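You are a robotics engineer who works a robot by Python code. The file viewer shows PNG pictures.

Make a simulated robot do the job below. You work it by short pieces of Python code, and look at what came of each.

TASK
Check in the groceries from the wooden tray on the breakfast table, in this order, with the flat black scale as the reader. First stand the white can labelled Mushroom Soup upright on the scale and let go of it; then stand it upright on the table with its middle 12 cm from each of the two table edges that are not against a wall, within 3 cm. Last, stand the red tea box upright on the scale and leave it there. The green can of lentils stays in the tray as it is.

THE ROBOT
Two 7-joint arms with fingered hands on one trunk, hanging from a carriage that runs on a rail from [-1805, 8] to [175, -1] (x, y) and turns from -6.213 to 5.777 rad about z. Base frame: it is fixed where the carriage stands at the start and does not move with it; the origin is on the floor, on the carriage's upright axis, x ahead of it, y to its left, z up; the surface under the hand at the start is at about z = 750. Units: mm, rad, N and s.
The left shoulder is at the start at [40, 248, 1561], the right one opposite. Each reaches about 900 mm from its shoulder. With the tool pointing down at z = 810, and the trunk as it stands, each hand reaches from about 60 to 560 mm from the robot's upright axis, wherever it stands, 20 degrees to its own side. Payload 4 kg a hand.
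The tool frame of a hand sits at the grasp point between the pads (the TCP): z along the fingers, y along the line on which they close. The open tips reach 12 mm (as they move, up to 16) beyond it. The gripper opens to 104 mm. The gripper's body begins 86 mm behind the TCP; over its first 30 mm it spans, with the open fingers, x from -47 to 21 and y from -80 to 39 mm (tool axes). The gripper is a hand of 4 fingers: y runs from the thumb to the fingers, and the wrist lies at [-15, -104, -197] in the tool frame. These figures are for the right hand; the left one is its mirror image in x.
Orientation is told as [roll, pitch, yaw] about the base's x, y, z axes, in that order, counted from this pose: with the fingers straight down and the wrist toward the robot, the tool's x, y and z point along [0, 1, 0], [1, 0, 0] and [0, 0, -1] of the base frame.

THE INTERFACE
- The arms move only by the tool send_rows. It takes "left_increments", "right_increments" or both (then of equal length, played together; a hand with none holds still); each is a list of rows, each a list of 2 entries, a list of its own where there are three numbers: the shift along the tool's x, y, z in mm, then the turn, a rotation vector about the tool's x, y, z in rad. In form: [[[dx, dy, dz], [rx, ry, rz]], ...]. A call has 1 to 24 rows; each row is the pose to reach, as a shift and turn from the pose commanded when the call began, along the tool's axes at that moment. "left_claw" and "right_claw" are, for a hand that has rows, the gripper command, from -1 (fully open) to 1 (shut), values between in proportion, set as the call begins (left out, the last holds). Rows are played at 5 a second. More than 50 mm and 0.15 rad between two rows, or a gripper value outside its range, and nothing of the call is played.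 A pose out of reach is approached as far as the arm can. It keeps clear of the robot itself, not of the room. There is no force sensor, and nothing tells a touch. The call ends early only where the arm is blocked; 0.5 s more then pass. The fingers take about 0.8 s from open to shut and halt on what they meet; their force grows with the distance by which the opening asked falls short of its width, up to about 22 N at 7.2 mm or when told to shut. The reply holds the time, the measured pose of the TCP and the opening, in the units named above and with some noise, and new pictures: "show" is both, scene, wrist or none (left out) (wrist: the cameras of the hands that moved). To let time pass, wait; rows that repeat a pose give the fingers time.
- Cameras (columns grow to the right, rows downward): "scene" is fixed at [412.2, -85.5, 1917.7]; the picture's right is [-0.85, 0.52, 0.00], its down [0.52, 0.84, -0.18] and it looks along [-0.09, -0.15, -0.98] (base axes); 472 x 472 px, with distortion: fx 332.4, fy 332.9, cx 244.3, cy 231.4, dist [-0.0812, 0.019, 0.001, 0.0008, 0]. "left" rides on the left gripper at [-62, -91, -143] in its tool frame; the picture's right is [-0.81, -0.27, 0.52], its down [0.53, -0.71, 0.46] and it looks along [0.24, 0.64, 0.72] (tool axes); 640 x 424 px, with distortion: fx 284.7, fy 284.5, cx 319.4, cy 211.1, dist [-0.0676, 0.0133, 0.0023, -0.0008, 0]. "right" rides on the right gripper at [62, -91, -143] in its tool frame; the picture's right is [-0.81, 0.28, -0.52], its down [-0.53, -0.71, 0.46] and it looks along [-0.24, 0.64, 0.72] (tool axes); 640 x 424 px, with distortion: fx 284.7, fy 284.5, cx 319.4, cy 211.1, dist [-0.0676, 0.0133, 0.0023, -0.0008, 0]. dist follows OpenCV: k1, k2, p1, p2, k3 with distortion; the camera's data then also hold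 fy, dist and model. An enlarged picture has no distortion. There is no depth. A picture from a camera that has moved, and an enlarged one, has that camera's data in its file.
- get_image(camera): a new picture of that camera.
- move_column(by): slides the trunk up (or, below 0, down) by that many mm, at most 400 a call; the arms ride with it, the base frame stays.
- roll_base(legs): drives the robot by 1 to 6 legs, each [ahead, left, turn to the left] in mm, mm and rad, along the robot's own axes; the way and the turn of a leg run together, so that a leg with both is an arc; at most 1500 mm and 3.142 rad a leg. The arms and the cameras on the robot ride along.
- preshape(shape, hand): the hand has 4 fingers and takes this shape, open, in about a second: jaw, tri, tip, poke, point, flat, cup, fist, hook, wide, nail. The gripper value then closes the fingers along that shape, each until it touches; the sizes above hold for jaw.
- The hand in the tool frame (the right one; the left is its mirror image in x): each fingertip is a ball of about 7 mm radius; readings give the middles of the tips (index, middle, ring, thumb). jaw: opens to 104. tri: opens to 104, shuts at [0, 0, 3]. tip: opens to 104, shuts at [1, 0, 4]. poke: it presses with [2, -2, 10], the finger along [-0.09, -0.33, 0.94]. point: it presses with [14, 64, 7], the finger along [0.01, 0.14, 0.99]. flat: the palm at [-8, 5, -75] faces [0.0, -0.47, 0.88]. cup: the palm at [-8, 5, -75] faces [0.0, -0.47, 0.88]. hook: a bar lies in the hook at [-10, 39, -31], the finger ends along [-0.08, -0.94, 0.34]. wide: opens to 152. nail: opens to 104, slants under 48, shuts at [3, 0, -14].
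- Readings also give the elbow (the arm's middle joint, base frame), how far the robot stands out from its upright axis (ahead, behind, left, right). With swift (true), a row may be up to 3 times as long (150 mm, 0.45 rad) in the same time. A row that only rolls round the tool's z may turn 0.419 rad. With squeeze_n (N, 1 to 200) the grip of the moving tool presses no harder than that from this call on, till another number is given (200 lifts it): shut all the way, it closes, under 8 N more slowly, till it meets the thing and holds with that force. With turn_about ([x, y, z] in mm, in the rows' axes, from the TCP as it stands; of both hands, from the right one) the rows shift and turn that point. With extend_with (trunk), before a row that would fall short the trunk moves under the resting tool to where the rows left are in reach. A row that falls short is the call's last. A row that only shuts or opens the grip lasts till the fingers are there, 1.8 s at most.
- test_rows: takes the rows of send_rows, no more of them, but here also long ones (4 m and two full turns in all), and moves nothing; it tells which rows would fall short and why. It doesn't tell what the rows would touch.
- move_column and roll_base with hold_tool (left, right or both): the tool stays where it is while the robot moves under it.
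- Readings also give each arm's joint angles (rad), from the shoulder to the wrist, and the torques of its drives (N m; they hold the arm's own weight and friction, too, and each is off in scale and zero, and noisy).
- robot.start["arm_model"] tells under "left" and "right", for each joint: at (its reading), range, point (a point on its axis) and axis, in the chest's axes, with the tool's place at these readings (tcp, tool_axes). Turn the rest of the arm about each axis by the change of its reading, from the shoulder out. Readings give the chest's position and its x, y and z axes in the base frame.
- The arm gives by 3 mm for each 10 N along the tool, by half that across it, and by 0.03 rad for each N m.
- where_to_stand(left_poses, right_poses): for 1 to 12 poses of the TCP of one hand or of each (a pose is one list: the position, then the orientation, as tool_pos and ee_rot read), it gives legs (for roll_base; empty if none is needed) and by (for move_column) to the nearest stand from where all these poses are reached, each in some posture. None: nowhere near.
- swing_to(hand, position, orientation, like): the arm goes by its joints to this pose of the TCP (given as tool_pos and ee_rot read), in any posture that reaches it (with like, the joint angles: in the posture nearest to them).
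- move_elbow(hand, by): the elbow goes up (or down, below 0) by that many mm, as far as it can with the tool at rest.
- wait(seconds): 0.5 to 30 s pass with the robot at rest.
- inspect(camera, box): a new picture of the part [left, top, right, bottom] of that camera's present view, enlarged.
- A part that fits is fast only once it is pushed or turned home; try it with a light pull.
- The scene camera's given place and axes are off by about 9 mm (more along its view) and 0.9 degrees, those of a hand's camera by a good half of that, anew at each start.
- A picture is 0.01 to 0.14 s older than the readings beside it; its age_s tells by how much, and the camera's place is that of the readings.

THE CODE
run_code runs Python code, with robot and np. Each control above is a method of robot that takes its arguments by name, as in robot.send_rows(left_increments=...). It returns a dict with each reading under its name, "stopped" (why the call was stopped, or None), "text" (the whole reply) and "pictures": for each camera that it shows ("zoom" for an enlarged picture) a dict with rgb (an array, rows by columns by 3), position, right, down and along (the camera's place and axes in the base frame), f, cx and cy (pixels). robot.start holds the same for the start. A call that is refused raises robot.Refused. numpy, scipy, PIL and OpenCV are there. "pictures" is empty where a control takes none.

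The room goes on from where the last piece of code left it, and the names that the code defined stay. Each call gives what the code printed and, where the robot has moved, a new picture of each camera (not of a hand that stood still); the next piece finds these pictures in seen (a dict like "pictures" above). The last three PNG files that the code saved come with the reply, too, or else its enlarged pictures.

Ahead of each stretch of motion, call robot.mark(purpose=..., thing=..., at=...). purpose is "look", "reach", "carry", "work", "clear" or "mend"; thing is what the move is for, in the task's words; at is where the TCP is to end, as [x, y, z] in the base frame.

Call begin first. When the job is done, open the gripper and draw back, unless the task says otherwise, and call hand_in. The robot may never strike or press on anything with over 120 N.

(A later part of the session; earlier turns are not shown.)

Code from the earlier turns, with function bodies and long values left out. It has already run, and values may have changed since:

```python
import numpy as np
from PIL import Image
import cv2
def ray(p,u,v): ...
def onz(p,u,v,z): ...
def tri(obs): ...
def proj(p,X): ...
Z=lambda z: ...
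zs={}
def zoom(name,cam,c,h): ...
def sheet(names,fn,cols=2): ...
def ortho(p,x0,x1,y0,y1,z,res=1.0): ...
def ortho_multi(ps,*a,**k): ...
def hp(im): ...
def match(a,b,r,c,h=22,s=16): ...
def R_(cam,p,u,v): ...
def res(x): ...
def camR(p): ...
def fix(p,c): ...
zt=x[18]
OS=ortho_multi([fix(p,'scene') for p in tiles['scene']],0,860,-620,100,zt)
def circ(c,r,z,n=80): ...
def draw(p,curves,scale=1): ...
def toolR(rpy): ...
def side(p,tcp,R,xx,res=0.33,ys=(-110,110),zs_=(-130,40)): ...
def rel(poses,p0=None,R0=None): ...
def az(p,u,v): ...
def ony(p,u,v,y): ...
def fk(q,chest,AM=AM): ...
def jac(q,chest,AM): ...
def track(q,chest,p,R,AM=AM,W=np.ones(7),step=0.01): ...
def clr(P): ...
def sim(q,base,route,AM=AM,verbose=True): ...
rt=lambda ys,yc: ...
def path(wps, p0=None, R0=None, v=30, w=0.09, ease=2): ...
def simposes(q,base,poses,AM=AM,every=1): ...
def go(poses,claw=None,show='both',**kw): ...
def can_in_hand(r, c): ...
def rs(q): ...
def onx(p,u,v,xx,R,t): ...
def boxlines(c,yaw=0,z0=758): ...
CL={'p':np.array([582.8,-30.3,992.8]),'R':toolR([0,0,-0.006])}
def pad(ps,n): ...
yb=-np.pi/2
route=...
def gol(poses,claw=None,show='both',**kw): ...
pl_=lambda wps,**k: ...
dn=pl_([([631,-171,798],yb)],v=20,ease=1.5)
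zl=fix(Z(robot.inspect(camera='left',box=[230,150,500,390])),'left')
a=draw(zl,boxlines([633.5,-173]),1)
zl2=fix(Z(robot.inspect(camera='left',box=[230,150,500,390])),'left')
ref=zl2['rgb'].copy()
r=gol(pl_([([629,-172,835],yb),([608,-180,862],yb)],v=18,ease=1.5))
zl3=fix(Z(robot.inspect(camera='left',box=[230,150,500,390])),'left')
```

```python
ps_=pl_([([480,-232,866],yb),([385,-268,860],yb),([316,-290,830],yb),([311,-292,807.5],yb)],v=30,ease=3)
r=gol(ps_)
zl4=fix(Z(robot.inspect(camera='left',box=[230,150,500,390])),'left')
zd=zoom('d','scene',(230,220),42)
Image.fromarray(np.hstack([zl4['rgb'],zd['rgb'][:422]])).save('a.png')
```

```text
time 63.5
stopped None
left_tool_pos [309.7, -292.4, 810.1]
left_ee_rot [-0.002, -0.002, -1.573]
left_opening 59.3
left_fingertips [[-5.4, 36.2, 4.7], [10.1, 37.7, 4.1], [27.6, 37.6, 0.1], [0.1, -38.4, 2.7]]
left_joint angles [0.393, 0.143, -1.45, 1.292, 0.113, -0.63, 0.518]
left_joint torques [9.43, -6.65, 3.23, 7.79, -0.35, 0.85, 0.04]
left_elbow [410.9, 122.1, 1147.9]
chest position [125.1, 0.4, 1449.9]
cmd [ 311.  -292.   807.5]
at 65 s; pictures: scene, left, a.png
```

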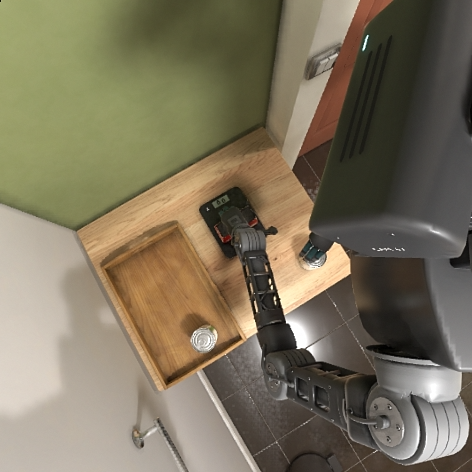

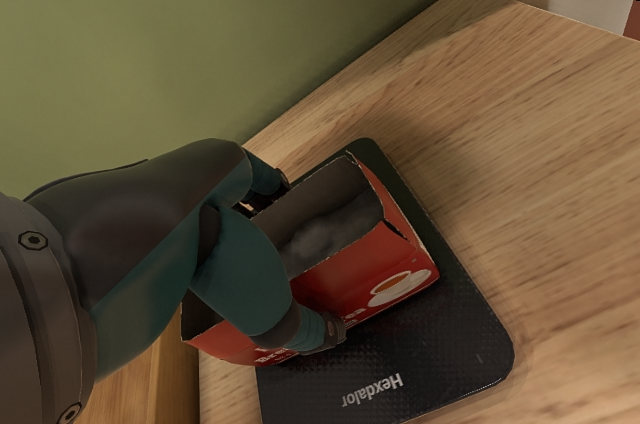

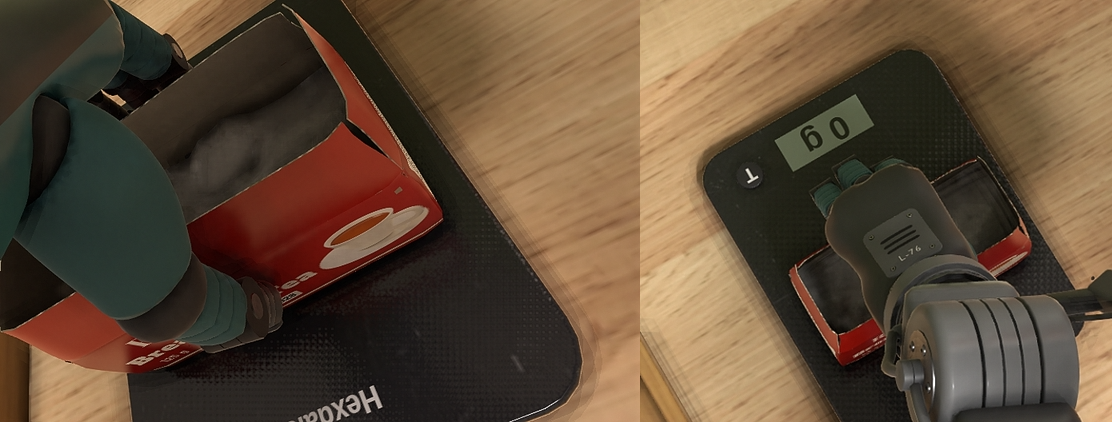

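```python
r=gol([(np.array([311.3,-292,805.3]),CL['R']),(np.array([311.5,-292,803.5]),CL['R'])],show='none')
zd=zoom('d','scene',(230,220),42)
```

```text
time 67.9
stopped None
left_tool_pos [310.6, -294.2, 806.6]
left_ee_rot [-0.002, -0.003, -1.573]
left_opening 59.5
left_fingertips [[-5.7, 37.2, 4.0], [11.3, 37.7, 3.8], [27.6, 37.6, 0.1], [0.1, -38.4, 2.7]]
left_joint angles [0.393, 0.136, -1.45, 1.271, 0.115, -0.614, 0.515]
left_joint torques [9.66, -5.87, 2.98, 6.93, -0.31, 0.6, -0.04]
left_elbow [412.2, 123.1, 1148.1]
chest position [125.1, 0.4, 1450.0]
cmd [ 311.5 -292.   803.5]
at 69 s; pictures: scene, left, 156_zoom.png
```

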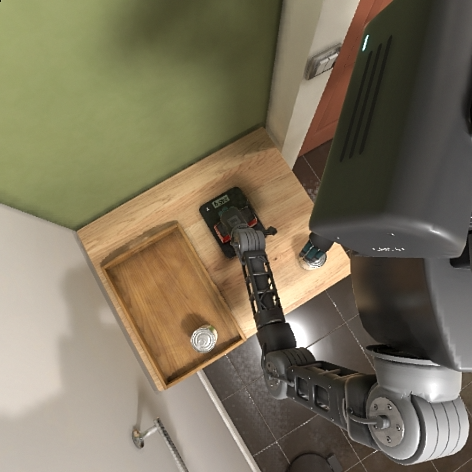

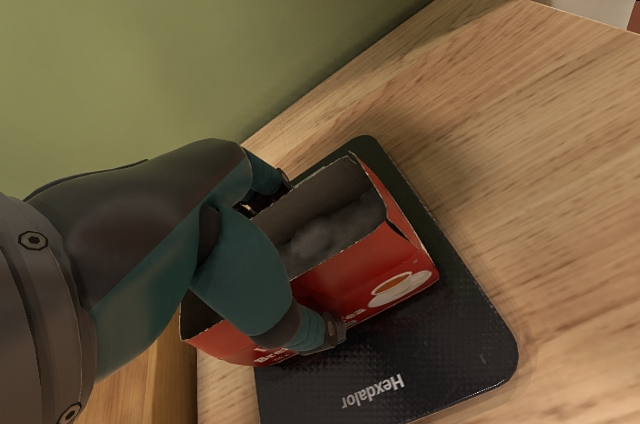

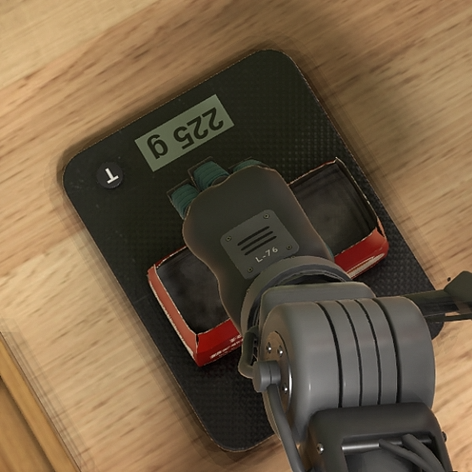

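```python
robot.mark(purpose='clear',thing='red tea box',at=[385,-170,975])
r=gol([(CL['p'].copy(),CL['R'])],claw=-1,show='none')
if r['stopped'] is None:
    r=gol(pl_([([311.5,-292,875],yb),([335,-255,935],-1.5),([385,-170,975],-1.35)],v=30,ease=2.5))
```

```text
time 74.7
stopped None
left_tool_pos [311.6, -292.0, 804.2]
left_ee_rot [-0.002, -0.003, -1.573]
left_opening 97.3
left_fingertips [[-5.6, 58.7, 2.2], [11.0, 58.4, 3.4], [26.9, 60.5, 1.2], [-0.2, -60.1, 1.1]]
left_joint angles [0.393, 0.138, -1.45, 1.269, 0.115, -0.613, 0.515]
left_joint torques [9.31, -6.23, 2.8, 7.04, -0.23, 0.67, -0.01]
left_elbow [410.5, 121.6, 1152.5]
chest position [125.1, 0.4, 1449.9]
cmd [ 311.5 -292.   803.5]
time 77.9
stopped None
left_tool_pos [385.6, -170.9, 975.3]
left_ee_rot [0.0, -0.001, -1.351]
left_opening 97.3
left_fingertips [[-5.6, 58.7, 2.2], [11.0, 58.4, 3.4], [26.9, 60.5, 1.2], [-0.2, -60.1, 1.1]]
left_joint angles [0.363, 0.67, -1.297, 2.143, 0.133, -1.051, 0.682]
left_joint torques [8.41, -0.27, 3.5, 7.25, -0.35, 0.54, 0.01]
left_elbow [484.7, 266.8, 1197.2]
chest position [125.1, 0.3, 1449.5]
cmd [ 385. -170.  975.]
at 79 s; pictures: scene, left
```

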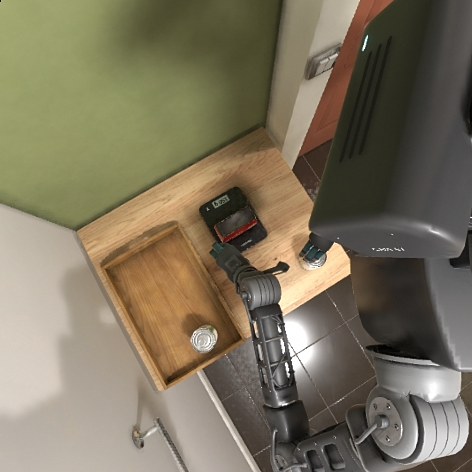

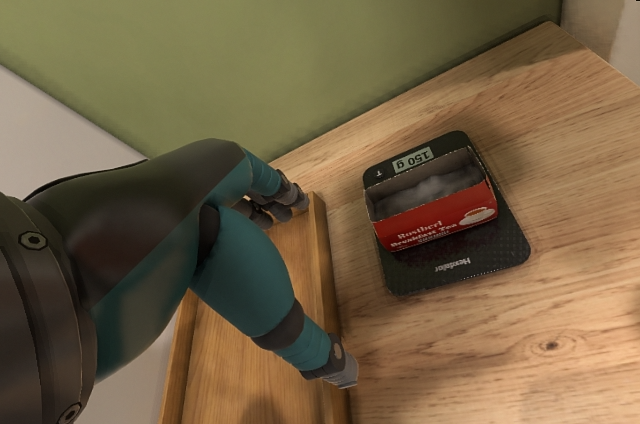

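```python
OS3=ortho_multi([fix(Z(robot.inspect(camera='scene',box=[x,y,x+110,y+110])),'scene') for x in (65,160,255) for y in (115,205,295)],0,860,-620,100,zt)
Image.fromarray(np.hstack([OS,OS3])).save('a.png')
zoom('f1','scene',(230,220),42);zoom('f2','scene',(320,62),36)
zr=fix(zoom('f3','right',(240,282),70),'right');zoom('f4','left',(400,280),130)
zs['f3d']=dict(rgb=draw(zr,[circ([152,-56],37.3,749.5),circ([152,-56],37.3,857.5)]))
sheet(['f1','f2','f3d','f4'],'b.png')
prr=fix(robot.get_image(camera='right')['pictures']['right'],'right')
print('left edge',[onz(prr,u,v,749.5).round(1) for u,v in[(100,254),(250,184)]],'near edge',[onz(prr,u,v,749.5).round(1) for u,v in[(60,310),(120,400)]])
```

```text
b.png ['f1', 'f2', 'f3d', 'f4'] 640 472
left edge [array([ 75.7,  58.8, 749.5]), array([286.8,  56.8, 749.5])] near edge [array([ 23.5,  26.4, 749.5]), array([ 22. , -74.6, 749.5])]
at 90 s; pictures: a.png, b.png
```

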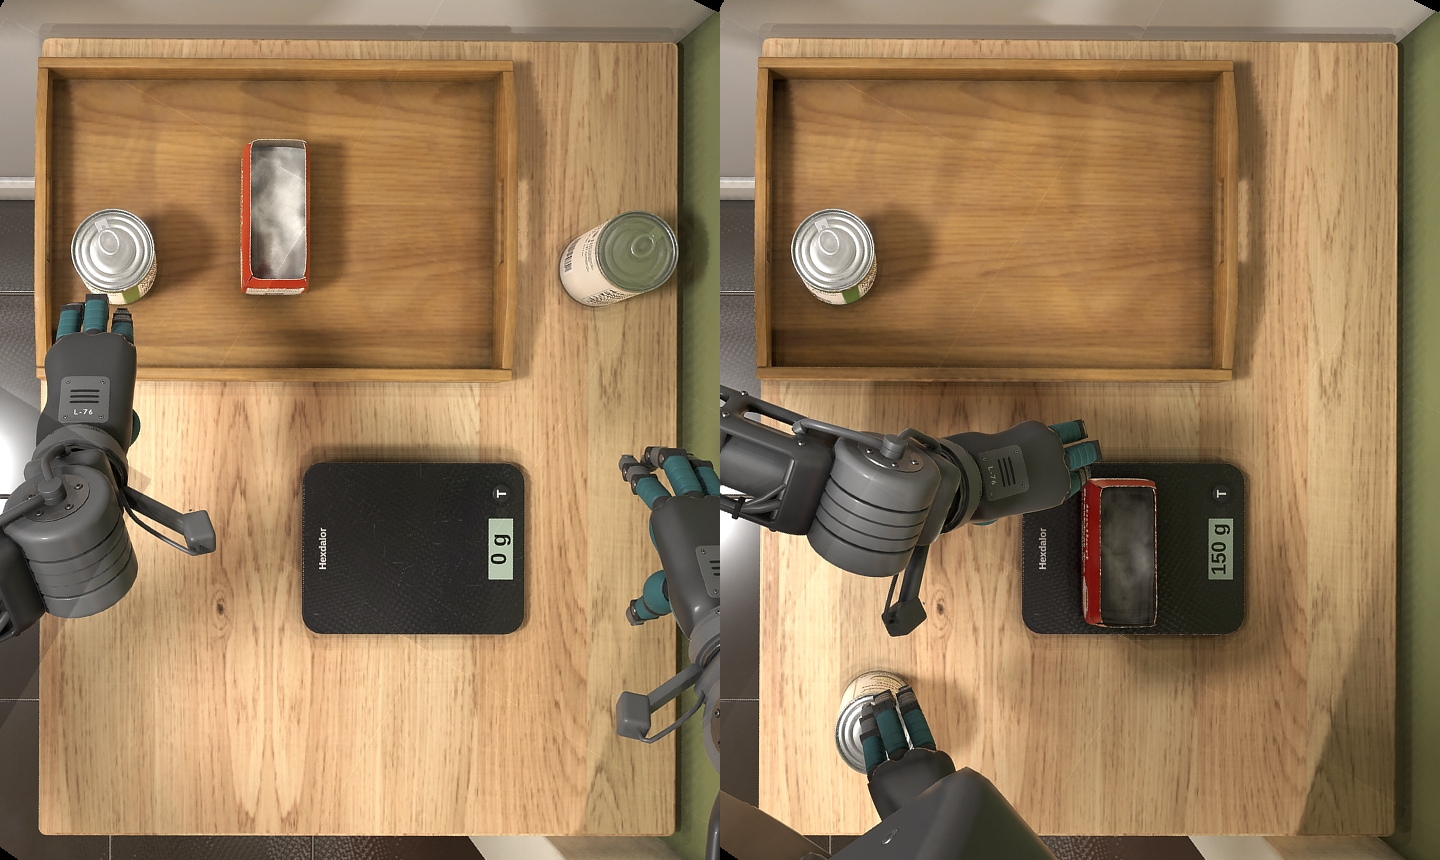

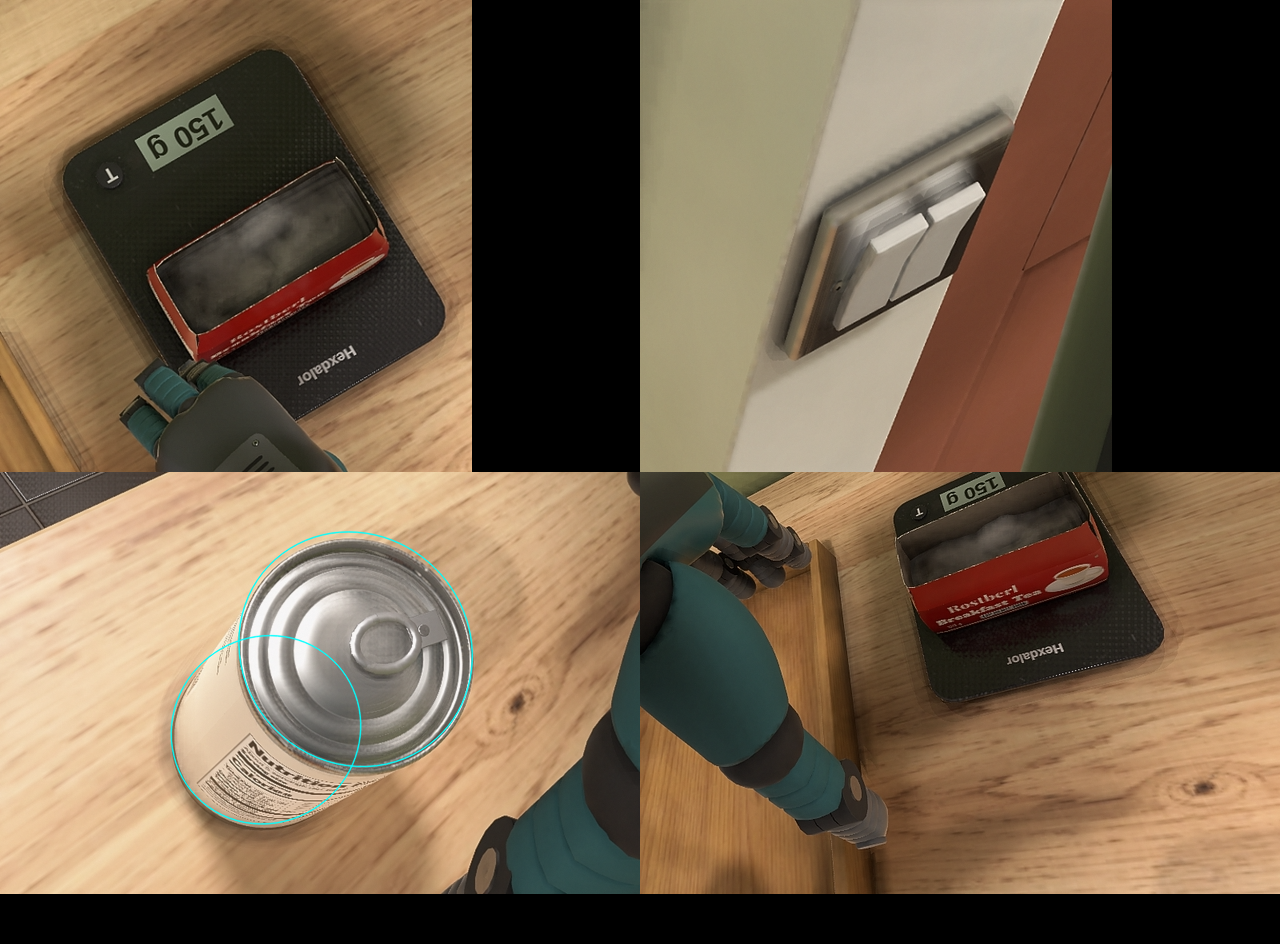

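```python
zc=fix(Z(robot.inspect(camera='scene',box=[296,242,328,274])),'scene')
A,H=np.meshgrid(np.linspace(-1.7,1.3,700),np.linspace(857,749,640))
X=np.stack([151.5+37*np.cos(A),-56.5+37*np.sin(A),H],-1).reshape(-1,3)
uv=proj(zc,X).reshape(A.shape+(2,)).astype(np.float32)
Image.fromarray(cv2.remap(zc['rgb'],uv[...,0],uv[...,1],cv2.INTER_CUBIC)).save('a.png')
z2_=Z(robot.inspect(camera='right',box=[170,212,310,352]))
g=lambda p:cv2.cvtColor(p['rgb'],cv2.COLOR_RGB2GRAY).astype(np.float32)[60:360,170:480]
print(cv2.phaseCorrelate(g(zs['f3']),g(z2_)))
```

```text
((-0.016935220006956797, 0.011214529352145064), 0.9876262972752253)
at 92 s; pictures: a.png
```

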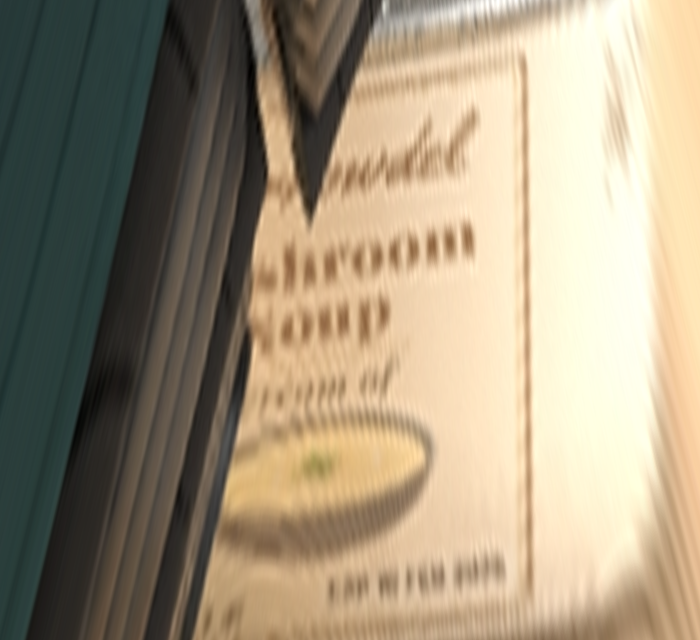

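Request:
hand_in()

```text
Handed in.
```

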